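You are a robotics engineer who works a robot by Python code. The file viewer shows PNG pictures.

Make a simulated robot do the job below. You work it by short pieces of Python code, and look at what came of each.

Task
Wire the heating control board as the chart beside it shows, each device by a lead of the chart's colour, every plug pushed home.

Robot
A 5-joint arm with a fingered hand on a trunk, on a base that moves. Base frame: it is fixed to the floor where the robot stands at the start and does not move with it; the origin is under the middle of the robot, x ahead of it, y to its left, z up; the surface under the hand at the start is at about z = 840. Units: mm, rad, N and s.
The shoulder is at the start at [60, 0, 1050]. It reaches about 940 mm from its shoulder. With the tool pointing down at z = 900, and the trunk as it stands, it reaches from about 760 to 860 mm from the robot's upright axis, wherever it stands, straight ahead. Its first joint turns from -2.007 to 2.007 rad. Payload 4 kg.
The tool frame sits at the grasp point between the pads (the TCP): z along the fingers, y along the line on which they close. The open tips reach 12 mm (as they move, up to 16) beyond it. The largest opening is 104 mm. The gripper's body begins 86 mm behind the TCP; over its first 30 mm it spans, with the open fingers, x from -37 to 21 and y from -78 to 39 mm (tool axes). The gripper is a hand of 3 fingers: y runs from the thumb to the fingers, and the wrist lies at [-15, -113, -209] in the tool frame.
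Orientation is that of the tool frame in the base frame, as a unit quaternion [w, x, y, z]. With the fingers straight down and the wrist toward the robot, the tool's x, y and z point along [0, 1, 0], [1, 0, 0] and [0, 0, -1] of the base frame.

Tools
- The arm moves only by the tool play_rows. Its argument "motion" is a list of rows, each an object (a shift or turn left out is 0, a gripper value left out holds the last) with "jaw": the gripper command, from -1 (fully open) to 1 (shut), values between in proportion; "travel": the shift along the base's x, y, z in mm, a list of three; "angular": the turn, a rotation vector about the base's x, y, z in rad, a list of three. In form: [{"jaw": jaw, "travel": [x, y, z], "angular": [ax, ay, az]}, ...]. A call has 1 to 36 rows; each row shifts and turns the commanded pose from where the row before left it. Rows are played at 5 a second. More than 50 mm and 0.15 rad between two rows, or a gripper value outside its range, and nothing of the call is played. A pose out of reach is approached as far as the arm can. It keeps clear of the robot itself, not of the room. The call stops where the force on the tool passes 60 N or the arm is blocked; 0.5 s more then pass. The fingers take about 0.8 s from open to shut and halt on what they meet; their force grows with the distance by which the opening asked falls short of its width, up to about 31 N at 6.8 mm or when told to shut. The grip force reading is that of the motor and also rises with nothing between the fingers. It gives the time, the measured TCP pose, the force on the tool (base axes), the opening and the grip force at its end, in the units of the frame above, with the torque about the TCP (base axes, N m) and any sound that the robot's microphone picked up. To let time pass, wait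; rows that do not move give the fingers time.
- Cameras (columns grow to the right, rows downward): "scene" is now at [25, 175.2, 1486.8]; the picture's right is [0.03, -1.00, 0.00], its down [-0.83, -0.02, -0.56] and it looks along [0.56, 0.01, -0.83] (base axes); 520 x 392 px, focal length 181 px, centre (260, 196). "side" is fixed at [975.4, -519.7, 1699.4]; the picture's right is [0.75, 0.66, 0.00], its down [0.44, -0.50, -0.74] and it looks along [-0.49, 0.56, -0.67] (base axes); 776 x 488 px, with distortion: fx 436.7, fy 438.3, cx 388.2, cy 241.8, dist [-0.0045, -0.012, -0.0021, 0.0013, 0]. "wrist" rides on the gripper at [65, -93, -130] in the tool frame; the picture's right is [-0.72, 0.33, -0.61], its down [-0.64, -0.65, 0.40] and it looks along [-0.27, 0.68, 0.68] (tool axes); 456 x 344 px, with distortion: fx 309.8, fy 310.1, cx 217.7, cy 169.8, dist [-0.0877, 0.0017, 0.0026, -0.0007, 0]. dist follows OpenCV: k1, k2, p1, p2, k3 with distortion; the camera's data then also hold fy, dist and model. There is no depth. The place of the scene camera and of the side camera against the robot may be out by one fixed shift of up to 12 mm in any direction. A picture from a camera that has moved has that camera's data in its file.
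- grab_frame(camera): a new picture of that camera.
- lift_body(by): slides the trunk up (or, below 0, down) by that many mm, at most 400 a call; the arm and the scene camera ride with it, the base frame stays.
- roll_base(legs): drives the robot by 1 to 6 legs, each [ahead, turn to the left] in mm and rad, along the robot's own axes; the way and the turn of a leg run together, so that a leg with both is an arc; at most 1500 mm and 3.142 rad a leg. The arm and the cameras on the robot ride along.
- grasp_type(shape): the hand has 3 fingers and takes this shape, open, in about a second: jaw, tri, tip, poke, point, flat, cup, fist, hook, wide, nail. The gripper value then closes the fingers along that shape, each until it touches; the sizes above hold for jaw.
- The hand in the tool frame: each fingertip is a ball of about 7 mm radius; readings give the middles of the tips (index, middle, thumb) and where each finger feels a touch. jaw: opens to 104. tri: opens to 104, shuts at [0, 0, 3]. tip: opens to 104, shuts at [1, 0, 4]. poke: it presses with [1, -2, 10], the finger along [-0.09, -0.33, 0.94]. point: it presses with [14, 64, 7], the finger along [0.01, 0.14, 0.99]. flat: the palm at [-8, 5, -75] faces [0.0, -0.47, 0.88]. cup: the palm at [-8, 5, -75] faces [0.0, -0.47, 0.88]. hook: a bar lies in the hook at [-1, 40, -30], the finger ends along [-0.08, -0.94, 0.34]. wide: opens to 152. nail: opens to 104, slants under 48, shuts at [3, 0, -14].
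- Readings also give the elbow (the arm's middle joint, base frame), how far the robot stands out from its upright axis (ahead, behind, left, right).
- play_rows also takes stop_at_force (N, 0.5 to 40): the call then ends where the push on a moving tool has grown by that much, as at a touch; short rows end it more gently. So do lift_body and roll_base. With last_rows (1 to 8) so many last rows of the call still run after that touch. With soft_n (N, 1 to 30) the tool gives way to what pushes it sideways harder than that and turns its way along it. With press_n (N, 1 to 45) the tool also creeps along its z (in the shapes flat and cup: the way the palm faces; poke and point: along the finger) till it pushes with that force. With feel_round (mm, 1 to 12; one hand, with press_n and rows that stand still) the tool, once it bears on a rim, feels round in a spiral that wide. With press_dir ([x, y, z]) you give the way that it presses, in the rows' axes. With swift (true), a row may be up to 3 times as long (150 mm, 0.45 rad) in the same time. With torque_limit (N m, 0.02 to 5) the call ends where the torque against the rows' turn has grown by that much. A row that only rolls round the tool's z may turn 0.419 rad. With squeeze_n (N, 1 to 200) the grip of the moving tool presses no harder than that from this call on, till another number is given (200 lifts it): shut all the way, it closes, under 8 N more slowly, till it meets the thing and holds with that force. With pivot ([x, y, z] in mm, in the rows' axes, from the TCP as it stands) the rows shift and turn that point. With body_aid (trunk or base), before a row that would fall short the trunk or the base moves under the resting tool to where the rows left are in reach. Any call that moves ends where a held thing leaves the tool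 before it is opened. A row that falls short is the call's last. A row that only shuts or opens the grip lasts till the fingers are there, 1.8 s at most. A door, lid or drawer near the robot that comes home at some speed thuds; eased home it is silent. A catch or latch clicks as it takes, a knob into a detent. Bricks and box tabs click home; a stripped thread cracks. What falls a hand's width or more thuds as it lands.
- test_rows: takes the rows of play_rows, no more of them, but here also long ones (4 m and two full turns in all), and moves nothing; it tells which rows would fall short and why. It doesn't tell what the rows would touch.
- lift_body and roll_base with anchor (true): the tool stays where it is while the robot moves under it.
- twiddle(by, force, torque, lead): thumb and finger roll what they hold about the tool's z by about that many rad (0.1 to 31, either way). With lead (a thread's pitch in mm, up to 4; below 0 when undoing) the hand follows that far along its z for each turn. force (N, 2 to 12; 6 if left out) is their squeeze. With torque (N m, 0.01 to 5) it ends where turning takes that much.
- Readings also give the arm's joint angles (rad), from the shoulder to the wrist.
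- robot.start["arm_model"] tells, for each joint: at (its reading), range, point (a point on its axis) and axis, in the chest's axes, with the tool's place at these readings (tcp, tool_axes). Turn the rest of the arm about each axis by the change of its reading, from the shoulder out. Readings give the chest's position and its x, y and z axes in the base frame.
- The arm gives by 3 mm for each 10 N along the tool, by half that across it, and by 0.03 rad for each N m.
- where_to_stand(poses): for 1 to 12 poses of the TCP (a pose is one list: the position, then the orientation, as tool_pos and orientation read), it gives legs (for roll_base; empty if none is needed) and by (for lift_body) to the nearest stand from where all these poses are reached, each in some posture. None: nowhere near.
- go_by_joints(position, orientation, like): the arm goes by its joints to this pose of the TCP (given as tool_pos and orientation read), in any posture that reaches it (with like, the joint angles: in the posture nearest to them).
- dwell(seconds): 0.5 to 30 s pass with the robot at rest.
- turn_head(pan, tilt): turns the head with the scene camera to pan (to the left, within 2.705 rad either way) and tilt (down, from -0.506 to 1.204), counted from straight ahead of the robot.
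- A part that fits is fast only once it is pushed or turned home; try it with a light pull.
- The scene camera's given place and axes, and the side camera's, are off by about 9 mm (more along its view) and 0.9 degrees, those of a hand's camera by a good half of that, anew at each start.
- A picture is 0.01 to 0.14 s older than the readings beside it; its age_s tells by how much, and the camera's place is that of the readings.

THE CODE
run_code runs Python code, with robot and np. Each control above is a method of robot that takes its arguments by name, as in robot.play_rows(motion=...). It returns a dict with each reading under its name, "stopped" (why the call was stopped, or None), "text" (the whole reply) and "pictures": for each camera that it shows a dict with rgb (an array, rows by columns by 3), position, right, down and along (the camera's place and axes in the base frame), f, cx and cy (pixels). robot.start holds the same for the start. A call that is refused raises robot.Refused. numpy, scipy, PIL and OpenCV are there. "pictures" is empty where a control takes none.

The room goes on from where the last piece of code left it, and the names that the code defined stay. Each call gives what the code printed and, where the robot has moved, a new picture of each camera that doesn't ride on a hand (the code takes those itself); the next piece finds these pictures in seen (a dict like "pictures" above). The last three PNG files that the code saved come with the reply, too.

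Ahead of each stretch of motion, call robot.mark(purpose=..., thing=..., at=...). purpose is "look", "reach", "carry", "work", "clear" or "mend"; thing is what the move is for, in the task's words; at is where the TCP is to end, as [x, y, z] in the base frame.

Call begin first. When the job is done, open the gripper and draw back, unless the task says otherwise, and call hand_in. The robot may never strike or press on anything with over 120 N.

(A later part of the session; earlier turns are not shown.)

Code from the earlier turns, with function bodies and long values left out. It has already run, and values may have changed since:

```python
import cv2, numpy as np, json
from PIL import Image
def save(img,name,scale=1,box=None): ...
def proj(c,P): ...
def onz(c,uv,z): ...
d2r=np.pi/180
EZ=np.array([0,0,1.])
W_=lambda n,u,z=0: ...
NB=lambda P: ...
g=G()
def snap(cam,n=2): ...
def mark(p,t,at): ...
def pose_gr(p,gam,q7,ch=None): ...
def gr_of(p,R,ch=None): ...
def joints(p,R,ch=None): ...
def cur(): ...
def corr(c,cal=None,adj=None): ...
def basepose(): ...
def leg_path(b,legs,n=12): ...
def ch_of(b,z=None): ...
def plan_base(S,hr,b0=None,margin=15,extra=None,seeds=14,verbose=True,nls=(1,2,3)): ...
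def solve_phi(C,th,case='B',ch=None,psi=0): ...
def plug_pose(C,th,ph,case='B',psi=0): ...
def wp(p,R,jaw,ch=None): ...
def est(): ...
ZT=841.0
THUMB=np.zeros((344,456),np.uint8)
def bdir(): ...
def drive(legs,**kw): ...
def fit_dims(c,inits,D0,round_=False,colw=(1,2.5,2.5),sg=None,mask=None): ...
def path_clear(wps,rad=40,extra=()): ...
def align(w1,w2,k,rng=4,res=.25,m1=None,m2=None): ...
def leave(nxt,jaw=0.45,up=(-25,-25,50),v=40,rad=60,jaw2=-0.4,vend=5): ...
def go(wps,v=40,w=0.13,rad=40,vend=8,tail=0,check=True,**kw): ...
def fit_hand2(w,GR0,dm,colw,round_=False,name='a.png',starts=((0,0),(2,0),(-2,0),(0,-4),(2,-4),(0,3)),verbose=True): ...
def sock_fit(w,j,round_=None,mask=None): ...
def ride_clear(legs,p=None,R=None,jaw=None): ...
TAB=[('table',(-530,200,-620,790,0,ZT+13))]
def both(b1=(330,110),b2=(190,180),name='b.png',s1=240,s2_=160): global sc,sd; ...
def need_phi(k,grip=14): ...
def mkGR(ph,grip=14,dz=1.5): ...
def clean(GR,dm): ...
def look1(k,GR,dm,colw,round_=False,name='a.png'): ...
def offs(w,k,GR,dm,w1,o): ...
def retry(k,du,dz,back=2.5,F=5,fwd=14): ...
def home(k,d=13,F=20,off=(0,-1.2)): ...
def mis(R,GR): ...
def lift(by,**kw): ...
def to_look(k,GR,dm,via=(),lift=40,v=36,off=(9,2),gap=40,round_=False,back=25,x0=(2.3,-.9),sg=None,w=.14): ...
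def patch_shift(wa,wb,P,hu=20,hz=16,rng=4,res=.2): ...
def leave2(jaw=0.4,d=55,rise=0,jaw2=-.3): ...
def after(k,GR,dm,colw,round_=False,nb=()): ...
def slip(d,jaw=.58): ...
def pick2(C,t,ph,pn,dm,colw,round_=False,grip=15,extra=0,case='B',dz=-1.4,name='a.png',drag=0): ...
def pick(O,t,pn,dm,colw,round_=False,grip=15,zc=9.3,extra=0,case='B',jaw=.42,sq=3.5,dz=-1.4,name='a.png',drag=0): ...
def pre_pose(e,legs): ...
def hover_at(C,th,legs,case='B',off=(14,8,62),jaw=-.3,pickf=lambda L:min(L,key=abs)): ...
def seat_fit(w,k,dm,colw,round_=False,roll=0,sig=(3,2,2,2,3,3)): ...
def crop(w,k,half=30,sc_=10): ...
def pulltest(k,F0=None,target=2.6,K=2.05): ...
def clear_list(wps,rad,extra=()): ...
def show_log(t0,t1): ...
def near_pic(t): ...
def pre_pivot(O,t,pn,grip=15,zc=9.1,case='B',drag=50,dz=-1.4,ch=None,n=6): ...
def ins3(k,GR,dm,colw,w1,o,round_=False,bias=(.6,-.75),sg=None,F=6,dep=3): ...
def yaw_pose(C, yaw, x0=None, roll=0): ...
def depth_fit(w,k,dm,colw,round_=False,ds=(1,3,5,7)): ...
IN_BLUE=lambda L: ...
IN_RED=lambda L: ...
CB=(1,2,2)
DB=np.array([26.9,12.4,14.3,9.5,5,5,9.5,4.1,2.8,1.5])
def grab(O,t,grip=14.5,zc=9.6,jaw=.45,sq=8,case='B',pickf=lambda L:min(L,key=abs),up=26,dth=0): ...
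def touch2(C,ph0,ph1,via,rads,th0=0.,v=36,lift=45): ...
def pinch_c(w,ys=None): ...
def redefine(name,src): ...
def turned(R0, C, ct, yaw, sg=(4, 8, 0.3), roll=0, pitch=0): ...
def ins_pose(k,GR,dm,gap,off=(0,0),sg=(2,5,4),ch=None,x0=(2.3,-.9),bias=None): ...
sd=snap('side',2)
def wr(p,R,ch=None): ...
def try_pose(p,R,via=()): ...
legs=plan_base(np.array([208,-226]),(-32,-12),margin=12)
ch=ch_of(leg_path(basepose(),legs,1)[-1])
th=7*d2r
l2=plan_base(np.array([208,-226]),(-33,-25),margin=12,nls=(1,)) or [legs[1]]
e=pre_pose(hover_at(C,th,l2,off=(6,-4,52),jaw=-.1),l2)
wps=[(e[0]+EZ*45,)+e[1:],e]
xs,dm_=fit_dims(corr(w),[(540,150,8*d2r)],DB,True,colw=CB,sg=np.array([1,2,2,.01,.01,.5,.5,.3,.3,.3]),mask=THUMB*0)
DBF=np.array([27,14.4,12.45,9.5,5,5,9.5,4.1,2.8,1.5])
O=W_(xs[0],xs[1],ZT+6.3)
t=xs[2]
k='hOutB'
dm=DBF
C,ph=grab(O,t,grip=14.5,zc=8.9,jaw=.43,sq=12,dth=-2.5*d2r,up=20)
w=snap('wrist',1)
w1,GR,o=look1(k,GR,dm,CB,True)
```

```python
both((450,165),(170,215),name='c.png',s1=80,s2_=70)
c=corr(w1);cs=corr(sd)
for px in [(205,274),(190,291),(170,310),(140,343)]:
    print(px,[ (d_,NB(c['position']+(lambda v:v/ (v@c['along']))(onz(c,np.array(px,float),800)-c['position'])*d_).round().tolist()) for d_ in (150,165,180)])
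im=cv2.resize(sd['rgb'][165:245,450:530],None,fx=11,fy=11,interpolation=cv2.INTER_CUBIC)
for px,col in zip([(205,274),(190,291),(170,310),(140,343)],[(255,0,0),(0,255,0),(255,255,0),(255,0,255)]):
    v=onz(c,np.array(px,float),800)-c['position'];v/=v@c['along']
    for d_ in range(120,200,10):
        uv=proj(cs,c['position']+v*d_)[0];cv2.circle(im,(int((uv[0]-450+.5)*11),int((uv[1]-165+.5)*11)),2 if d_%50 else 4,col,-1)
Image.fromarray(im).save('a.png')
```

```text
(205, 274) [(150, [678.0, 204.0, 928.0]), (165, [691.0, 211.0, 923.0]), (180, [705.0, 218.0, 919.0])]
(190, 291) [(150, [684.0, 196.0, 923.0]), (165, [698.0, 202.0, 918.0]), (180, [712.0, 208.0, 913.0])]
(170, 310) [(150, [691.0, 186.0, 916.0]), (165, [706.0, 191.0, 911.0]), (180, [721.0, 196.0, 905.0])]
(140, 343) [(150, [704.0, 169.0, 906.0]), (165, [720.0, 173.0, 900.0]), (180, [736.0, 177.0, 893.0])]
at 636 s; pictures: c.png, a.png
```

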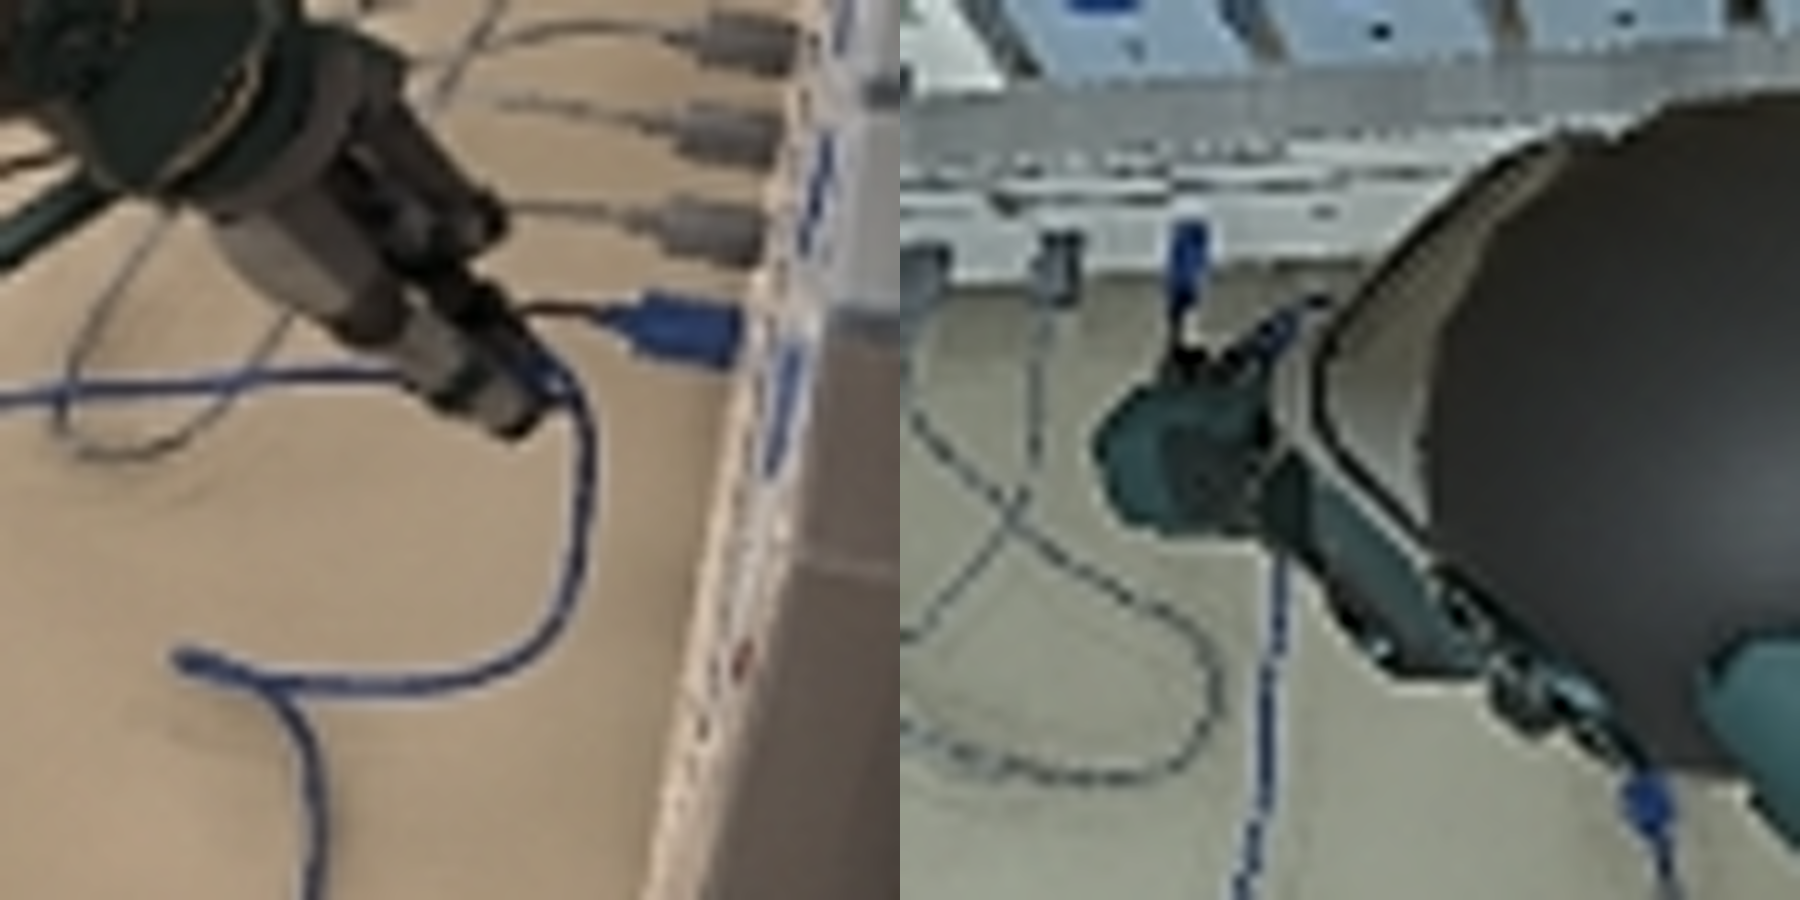

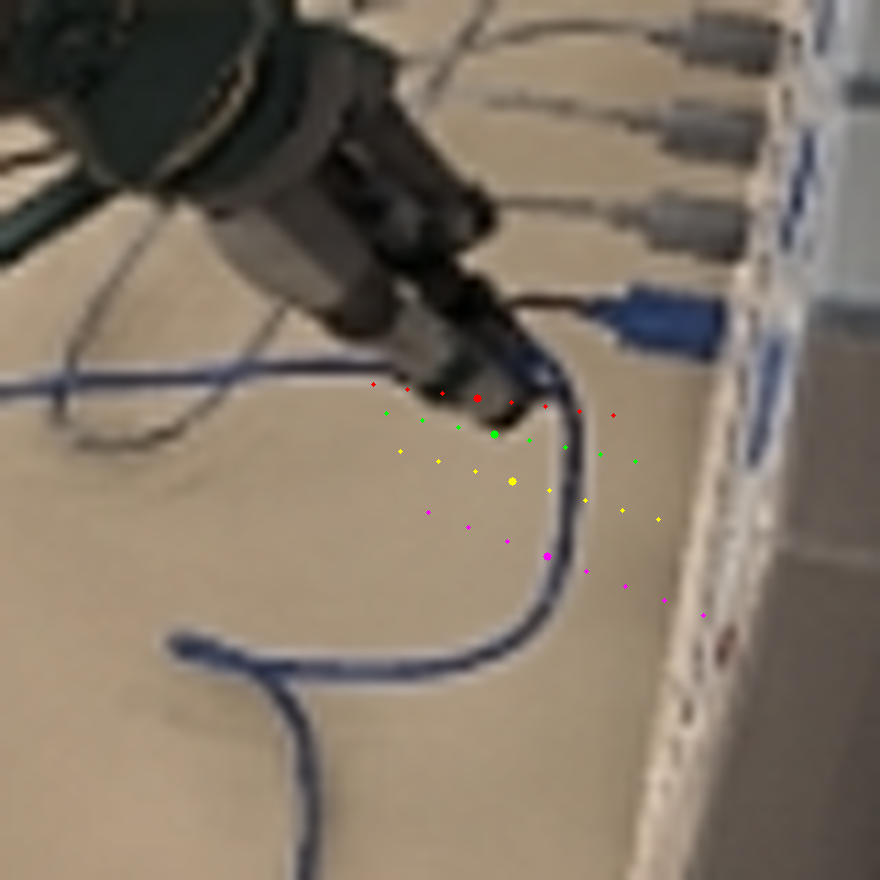

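```python
p,R=est();gm,q7,_=gr_of(p,R);mark('mend',g.thing,p)
go([(p+W_(-85,-4,-4),gm,q7,1),(p+W_(-90,-4,45),gm,q7,1)],v=30,rad=15,vend=12)
w=snap('wrist',1);save(w['rgb'],'b.png',2);both((430,160),(160,215),name='c.png',s1=100,s2_=80)
```

```text
t 637.6 stop: None | tcp nuz [586.1 225.5 963.7] F nuz [ 0.   0.3 -0.2] w 10.6 gf 12.1 | base [ 159.1 -192.7 1294. ] -31.4 q [-1.468  0.935  1.974 -0.703 -1.126]
   >> touch: [[0.0, 8.0, 4.0], -, [0.6, -7.2, 3.3]] | joints allow a turn about the tool's z of: [0.0, 0.0]
   err nuz [-0.3 -0.4 -1.9] rot [ 0.01 -0.1   0.11]
at 638 s; pictures: scene, side, b.png, c.png
```

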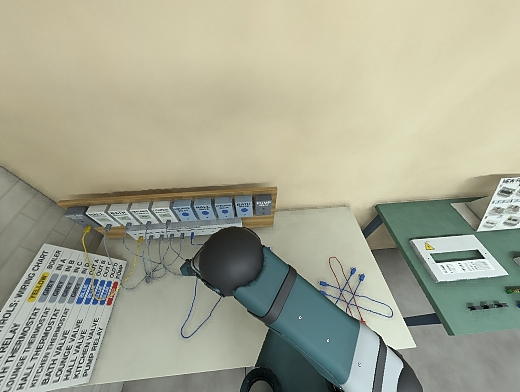

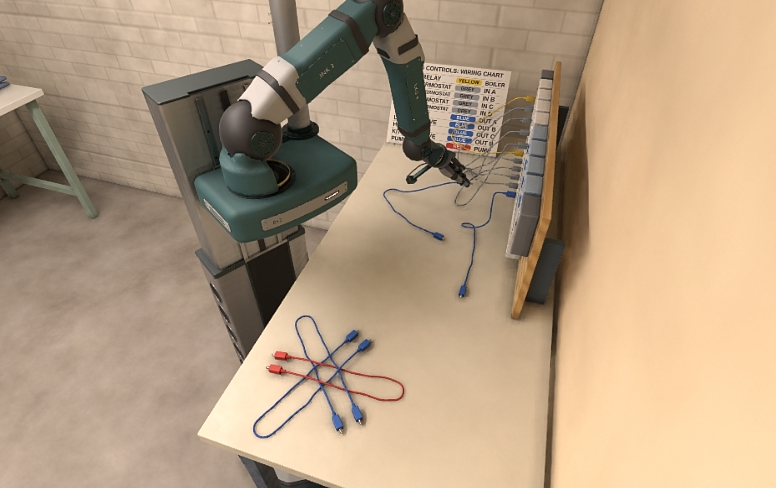

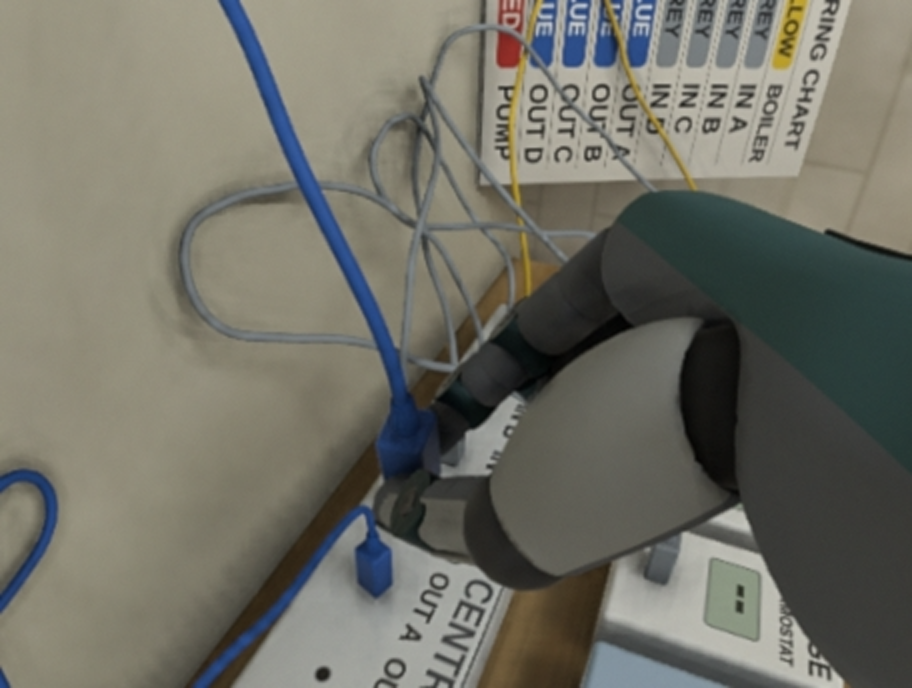

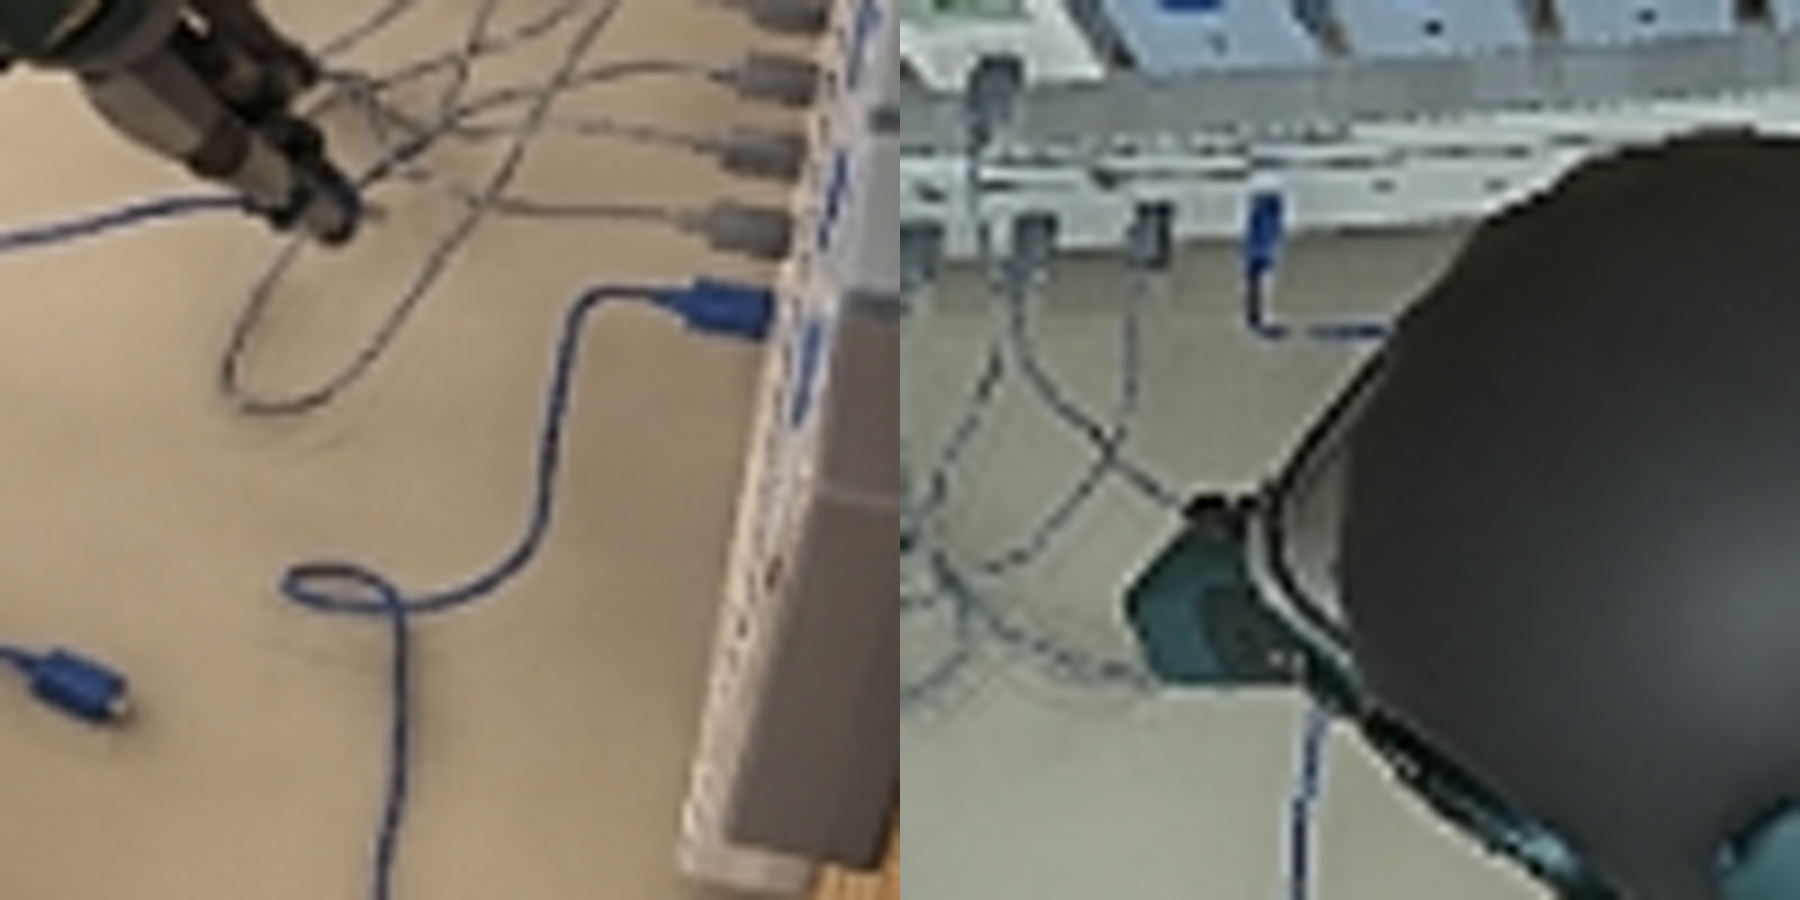

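```python
Gc=clean(GR,dm);p,R=est();gm,q7,_=gr_of(p,R)
pi_,Ri=ins_pose(k,Gc,dm,13,(o[0]+.5,o[1]+1),x0=(gm,q7),sg=(60,2,2));e=wp(pi_,Ri,1)
wps=[(pi_+EZ*36,)+e[1:],e];print(path_clear(wps,22))
mark('carry',g.thing,pi_+bdir()*22)
go(wps,v=26,rad=22,vend=5)
w=snap('wrist',1);save(w['rgb'],'b.png',2);both((450,165),(170,215),name='c.png',s1=80,s2_=70)
```

```text
(23.1, 'hub', array([  0., -14.,   3.]))
t 639.7 stop: None | tcp nuz [704.9 221.4 920.9] F nuz [-0.1 -0.3 -0.8] w 10.6 gf 11.7 | base [ 159.3 -192.7 1294.1] -31.4 q [-1.321  1.134  1.583 -0.445 -1.182]
   >> touch: [[0.4, 8.2, 3.8], -, [0.2, -6.8, 2.6]] | joints allow a turn about the tool's z of: [0.0, 0.0]
   err nuz [1. 0. 0.] rot [ 0.1   0.22 -0.22]
at 640 s; pictures: scene, side, b.png, c.png
```

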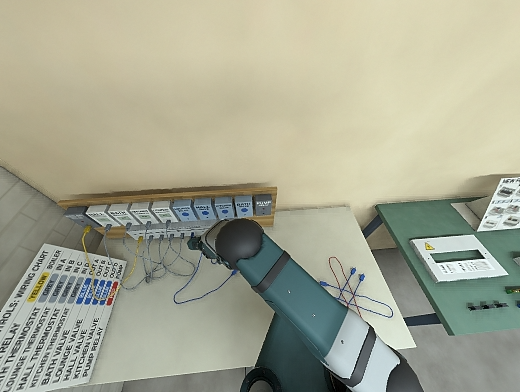

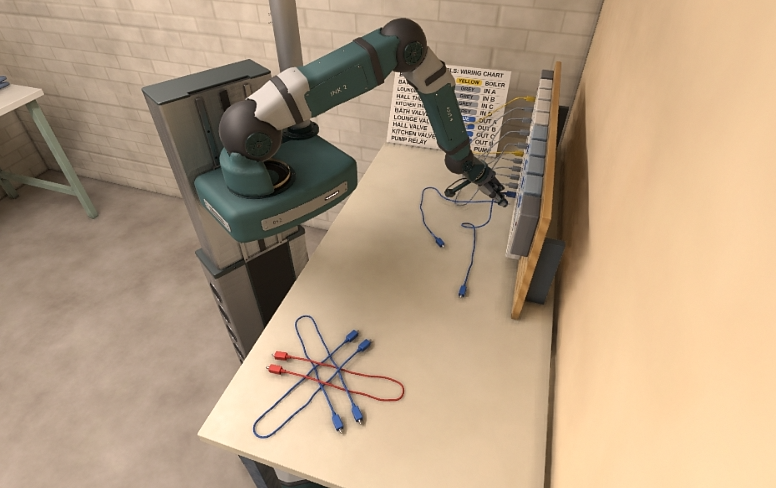

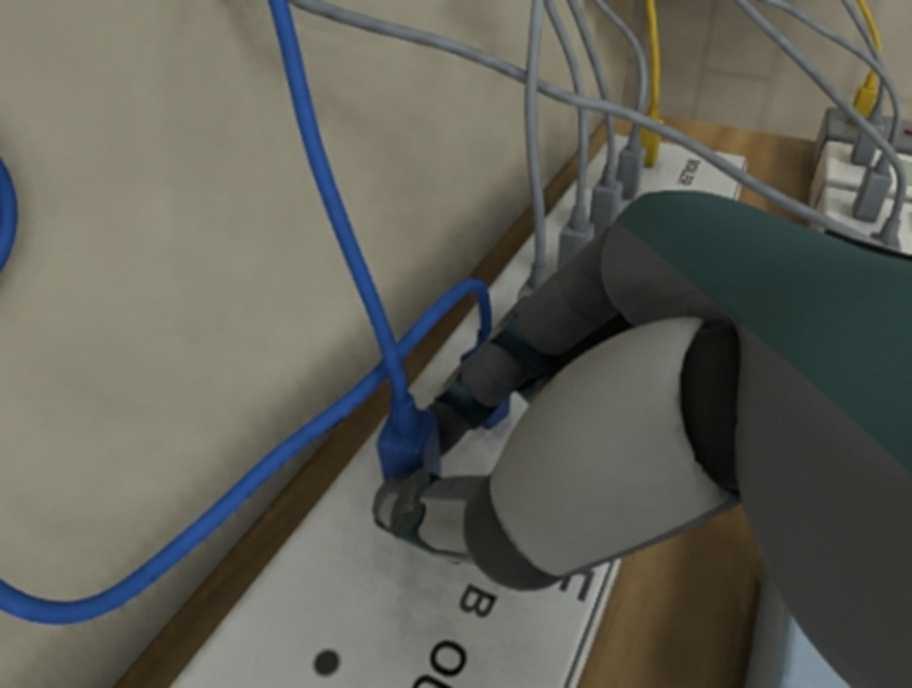

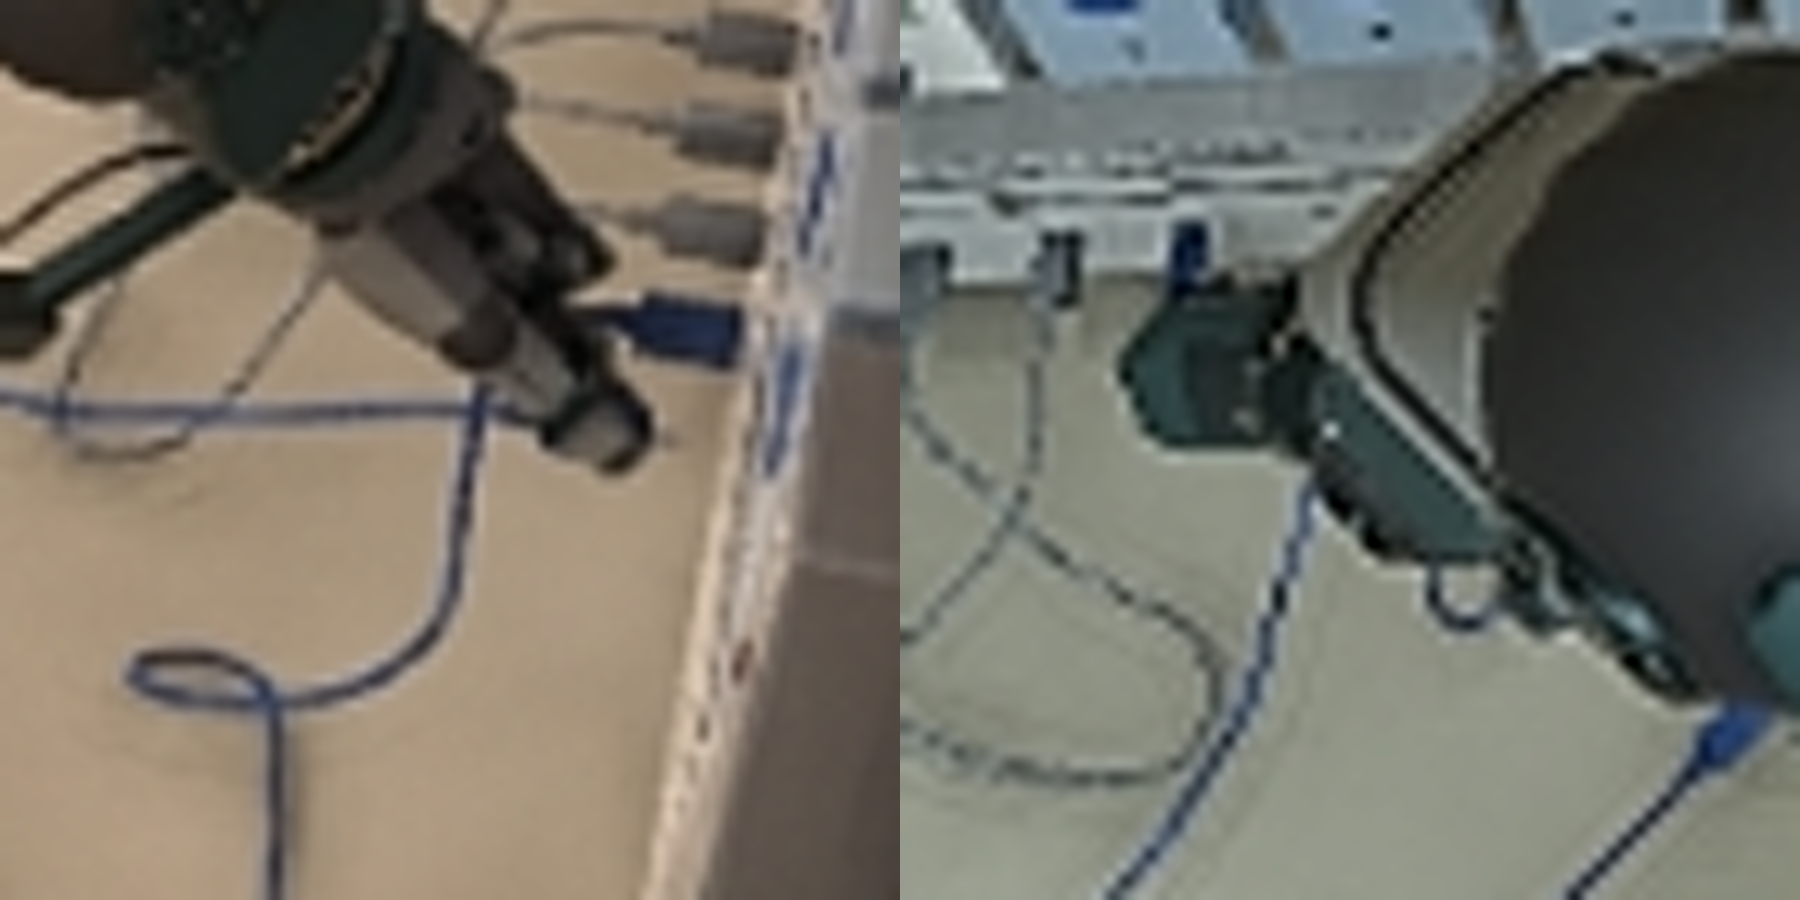

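```python
print('OUT C now',sock_fit(w,'hOutC',mask=THUMB),'align',align(w1,w,k))
ok=ins3(k,GR,dm,CB,w1,o,True,bias=(.5,-.6))
if ok: GR=after(k,g.GR,dm,CB,True,nb=('hOutC',));print(sock_fit(g.w2,'hOutC',mask=THUMB))
```

```text
OUT C now (np.float64(-0.6598171678356723), np.float64(0.9994183717545824), 0.0353738964339544, 0.738656887964534) align (np.float64(0.25), np.float64(-0.25), 0.6604973673820496, 1439.4375)
planned mis [-9.7  0.   3.5]
t 640.5 stop: None | tcp nuz [710.3 220.2 920.4] F nuz [-0.4  0.5  0. ] w 10.6 gf 12.1 | base [ 159.4 -192.6 1294. ] -31.4 q [-1.318  1.143  1.564 -0.424 -1.19 ]
   >> touch: [[0.4, 8.3, 3.8], -, [-0.4, -6.9, 3.1]] | joints allow a turn about the tool's z of: [0.0, 0.0]
   err nuz [ 0.4 -1.2  1.1] rot [-0.05  0.22 -0.11]
pinch in plug [-9.1  0.   1.7] phi 46.5 yaw 1.1 roll -1.0 rms 0.15 n 51 scores [np.float64(0.85), np.float64(0.85), np.float64(0.85)] tips [[-11.5, 0.1, 18.3], [-11.6, 0.0, 18.3], [-11.7, 0.0, 18.5]]
  align [   0.      1.75    0.57 1274.69] False tip-model [-5.4 -1.4  2.6] aim [-0.8  0.5] need [ 0.6 -2.1] mis [-9.8 -0.7  3.3]
t 642.2 stop: stopped in row 6: the force on the tool changed by as much as was asked; the commanded pose now lies on the row's line, as far along as the tool got | tcp nuz [719.1 222.1 917.7] F nuz [-1.8  0.8  2. ] w 11.0 gf 12.0 | base [ 158.7 -192.6 1294. ] -31.4 q [-1.307  1.161  1.524 -0.401 -1.199]
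   >> touch: [[-0.1, 8.5, 4.4], -, [0.5, -7.1, 3.4]] | joints allow a turn about the tool's z of: [0.0, 0.0] | stopped in row 6: the force on the tool changed by as much as was asked; the commanded pose now lies on the row's line, as far along as the tool got
   err nuz [-12.3   0.9   0.2] rot [-0.24 -0.21  1.01]
  rise -0.2 tip-socket [ 2.4  0.1 -1.1]
pinch in plug [-9.1 -0.   1.3] phi 41.6 yaw 0.9 roll -0.5 rms 0.22 n 54 scores [np.float64(0.81), np.float64(0.81), np.float64(0.81), np.float64(0.81)] tips [[-12.7, 0.1, 17.0], [-12.8, 0.0, 17.0], [-12.9, 0.0, 17.1]]
tip-socket [2.2 0.4 0.5] mis [-10.3   4.4   4.4] cam [4.8 0.6 1. ] align [   0.5     0.5     0.36 1062.19] [('hOutC', array([0.01, 1.96, 0.03, 0.87]))]
(np.float64(-0.6099816059585326), np.float64(3.253729316152019), 0.031110237742078797, 0.8356959115538285)
at 642 s; pictures: scene, side, a.png, b.png
```

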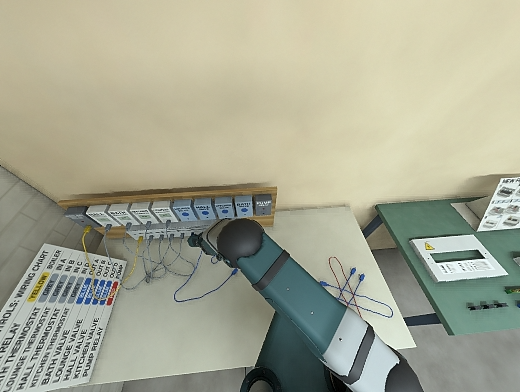

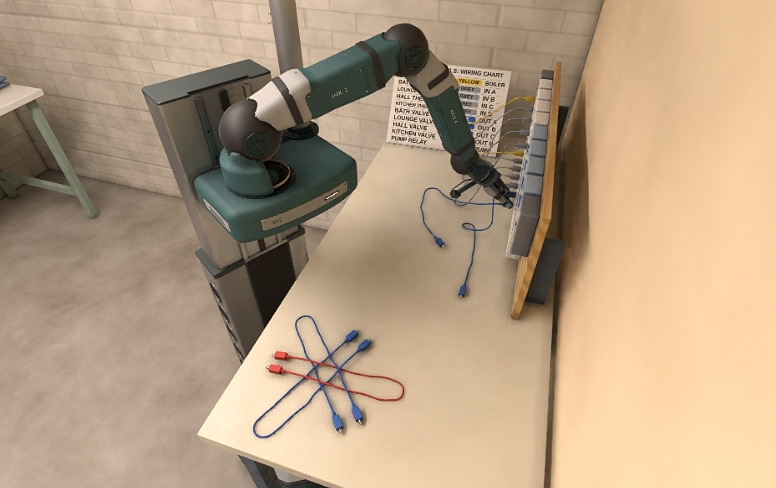

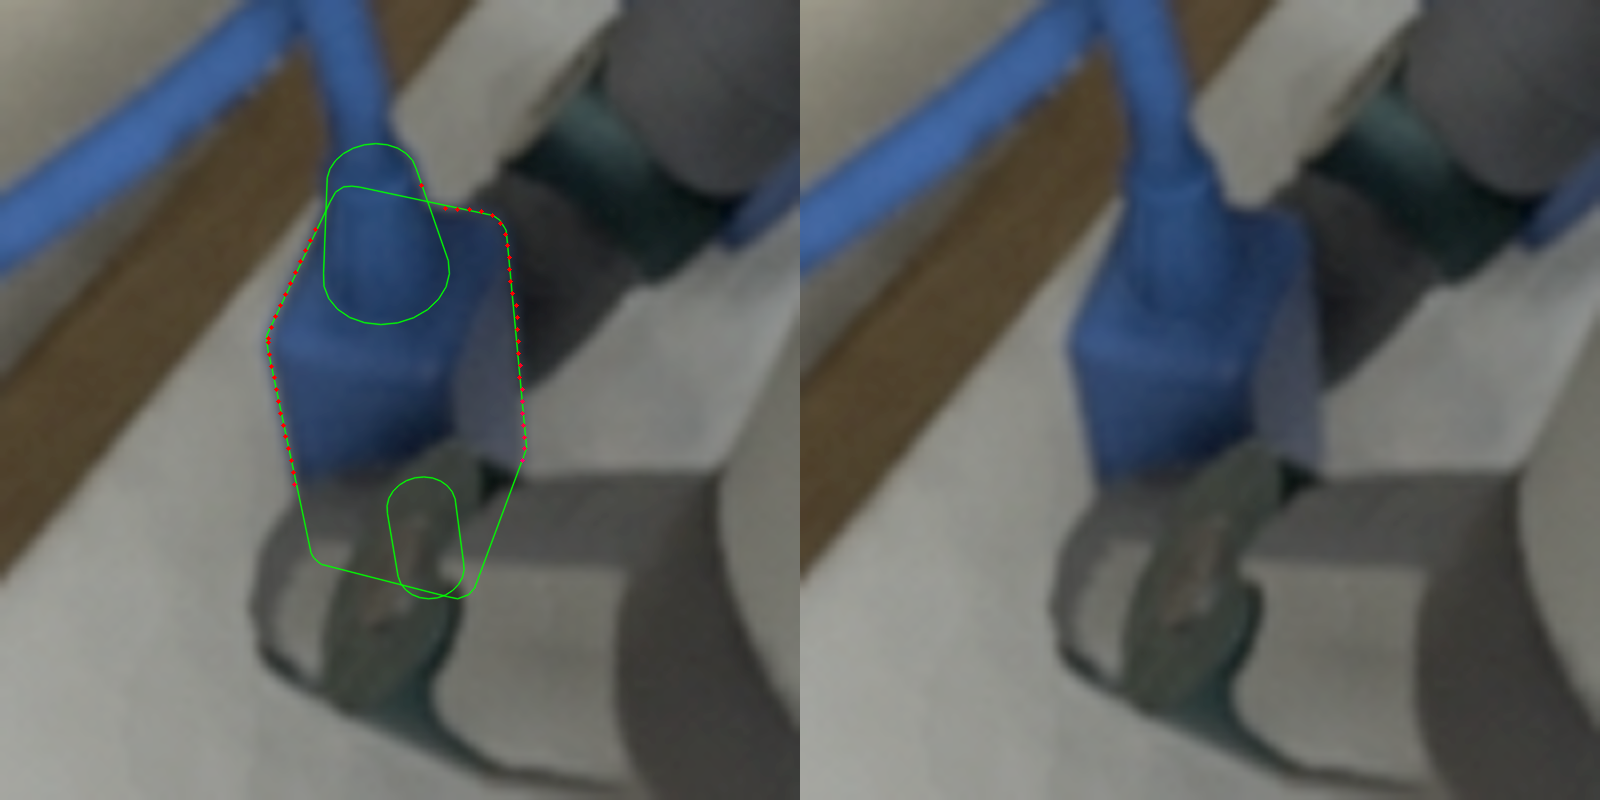

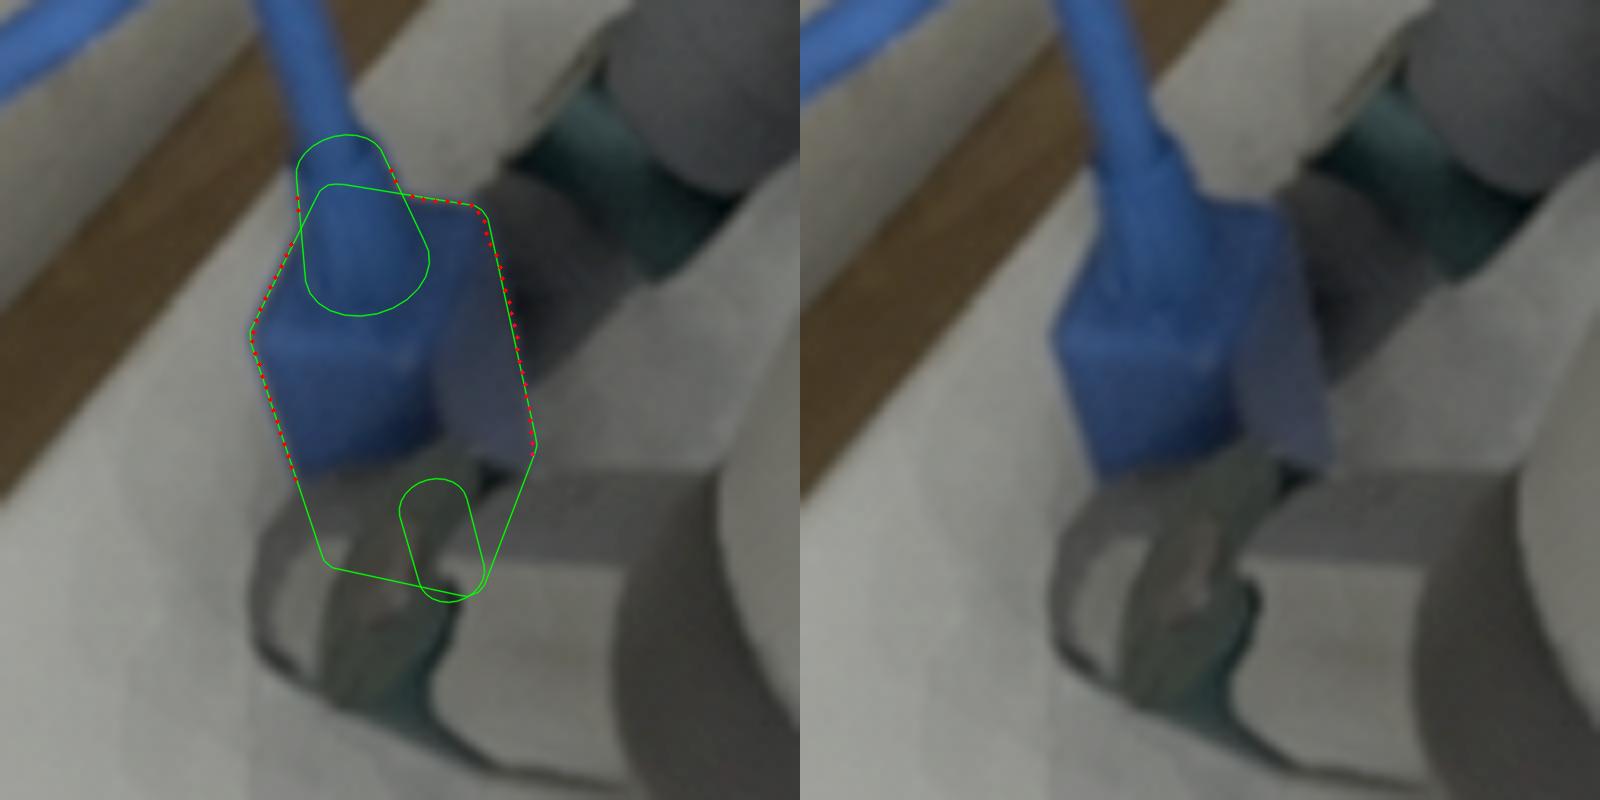

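```python
p,R=est();gm,q7,_=gr_of(p,R)
go([(p+EZ*2.2+bdir()*.5,gm,q7,1),(p+EZ*2.2+bdir()*9,gm,q7,1)],v=2.5,vend=2.5,rad=.5,stop_at_force=5)
GR=after(k,GR,dm,CB,True,nb=('hOutC',))
```

```text
t 643.6 stop: stopped in row 4: the force on the tool changed by as much as was asked; the commanded pose now lies on the row's line, as far along as the tool got | tcp nuz [720.8 222.  919. ] F nuz [-2.1  1.3  1.1] w 10.8 gf 12.0 | base [ 158.8 -192.5 1294. ] -31.4 q [-1.307  1.161  1.524 -0.41  -1.189]
   >> touch: [[1.6, 8.3, 3.5], -, [1.4, -7.1, 3.6]] | joints allow a turn about the tool's z of: [0.0, 0.0] | stopped in row 4: the force on the tool changed by as much as was asked; the commanded pose now lies on the row's line, as far along as the tool got
   err nuz [-7.3 -0.  -0.9] rot [0.57 0.05 0.1 ]
pinch in plug [-9.6  0.   1. ] phi 42.2 yaw -0.4 roll 0.3 rms 0.17 n 55 scores [np.float64(0.83), np.float64(0.83), np.float64(0.83), np.float64(0.82)] tips [[-12.5, -0.3, 17.2], [-12.4, -0.3, 17.1], [-12.1, -0.1, 17.0]]
tip-socket [ 4.  -0.3  1.6] mis [-9.   3.8  2.7] cam [4.3 0.2 3. ] align [   1.      1.75    0.32 1111.  ] [('hOutC', array([0.31, 2.87, 0.03, 0.88]))]
at 644 s; pictures: scene, side, b.png
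```

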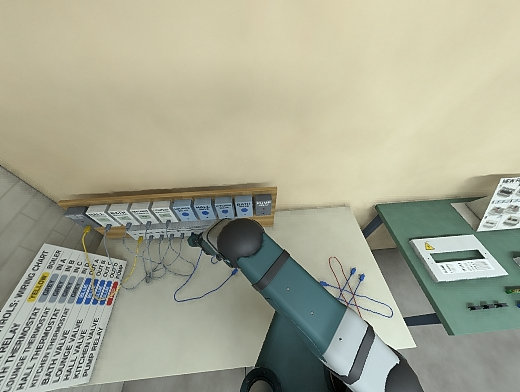

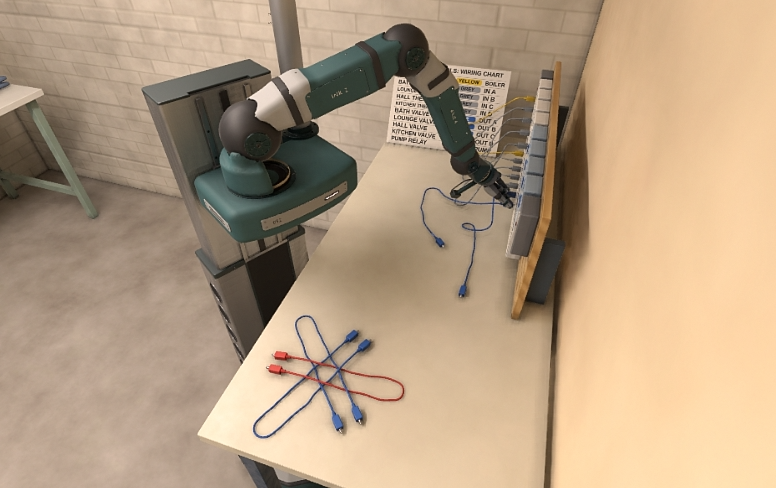

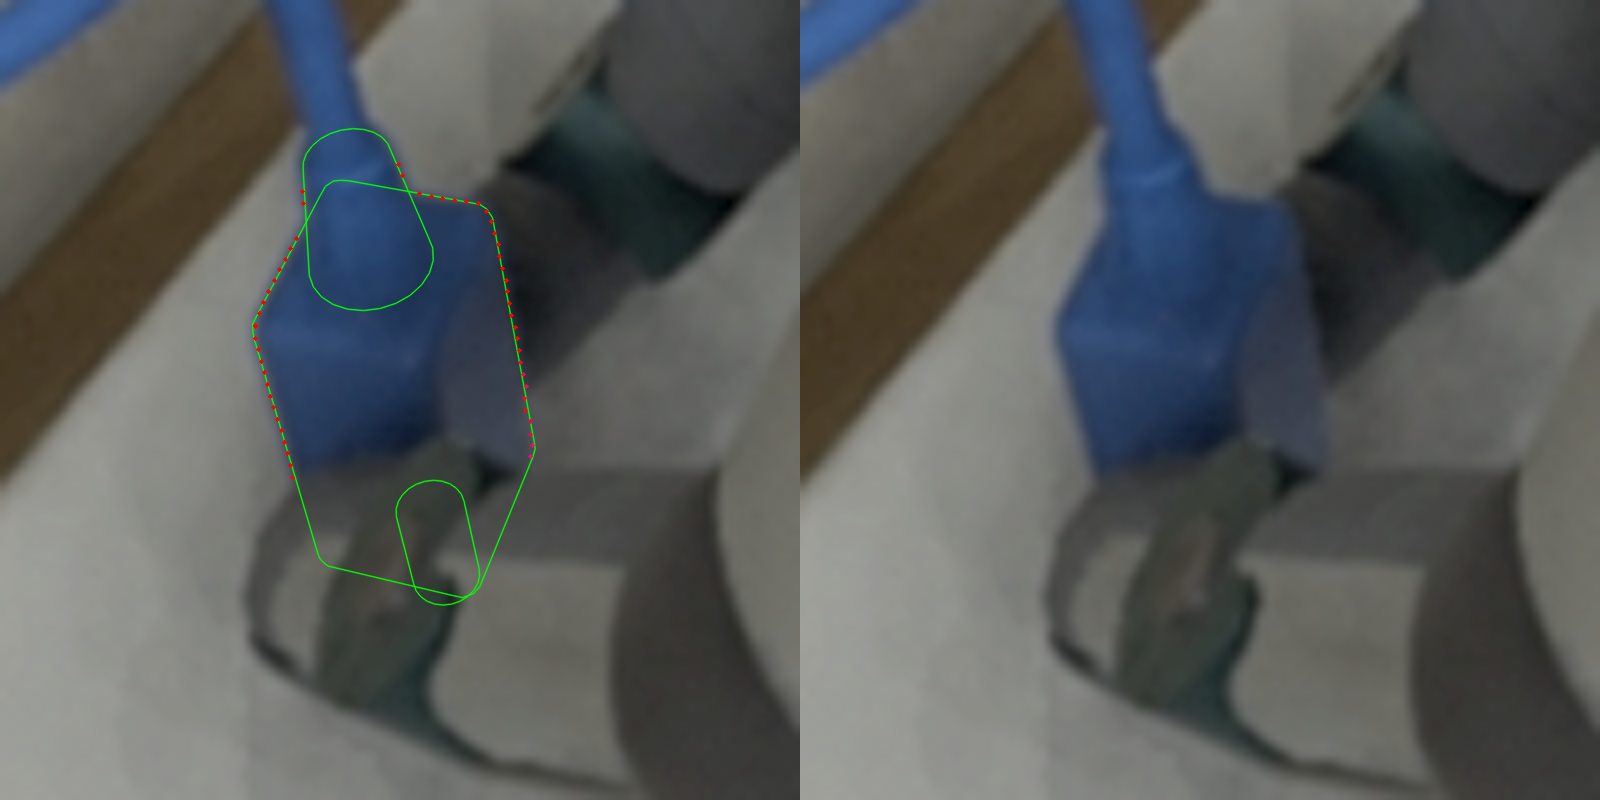

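```python
def finish(k,dm,colw,round_=True,off=(0.5,0),d=12,up=(-30,-30,46),jaw=.46,jaw2=.2,roll=0):
    s=home(k,d,off=off);print('snap',s,g.r['fingertips'],NB(np.array(g.r['torque'])))
    if s:
        pulltest(k,target=3.5,K=1.95)
        w=leave(True,jaw=jaw,jaw2=jaw2,up=up);Image.fromarray(seat_fit(w,k,dm,colw,round_,roll=roll*d2r,sig=(3,2,2,12,3,3))).save('a.png');save(w['rgb'],'b.png',2);g.wl=w
    else: g.GR=after(k,g.GR,dm,colw,round_)
    return s
g.GR=GR;s=finish(k,dm,CB,off=(0.8,0.5),roll=-8)
```

```text
t 645.5 stop: None | tcp nuz [727.5 221.7 918.8] F nuz [-13.9   0.2   1.7] w 9.3 gf 30.7 | base [ 157.  -193.4 1292.9] -31.4 q [-1.299  1.169  1.494 -0.377 -1.189]
   >> touch: [[1.7, 8.7, 3.8], -, [1.5, -6.1, 2.7]] | joints allow a turn about the tool's z of: [0.0, 0.0] | heard: snap
   err nuz [-5.3 -0.5 -1. ] rot [-0.24  0.32  0.27]
snap True [[2.1, 11.8, 3.4], [-8.2, -2.9, -59.0], [1.0, -10.5, 1.9]] [ 0.012  0.027 -0.01 ]
t 646.8 stop: None | tcp nuz [725.2 222.2 919.7] F nuz [2.1 1.3 0. ] w 8.9 gf 30.3 | base [ 159.3 -194.  1293.9] -31.5 q [-1.302  1.162  1.51  -0.393 -1.187]
   >> mean force: [0.94, 2.37, -0.67] | touch: [[-0.3, 8.9, 3.6], -, [-0.4, -5.8, 1.6]] | joints allow a turn about the tool's z of: [0.0, 0.0]
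   mean F nuz [ 1.83  1.78 -0.67]
t 650.0 stop: None | tcp nuz [692.2 191.5 967.2] F nuz [-0.4 -0.6  0.3] w 42.4 gf 0.1 | base [ 159.8 -194.8 1292.9] -31.4 q [-1.304  0.977  1.763 -0.463 -1.189]
   >> joints allow a turn about the tool's z of: [0.0, 0.0]
   err nuz [-1.4 -0.2  1.9] rot [ 0.21 -0.21 -0.  ]
hOutB offset [ 0.5  0.2  0.7 -5.5 -1.7  0.7] rms 0.12
at 650 s; pictures: scene, side, a.png, b.png
```

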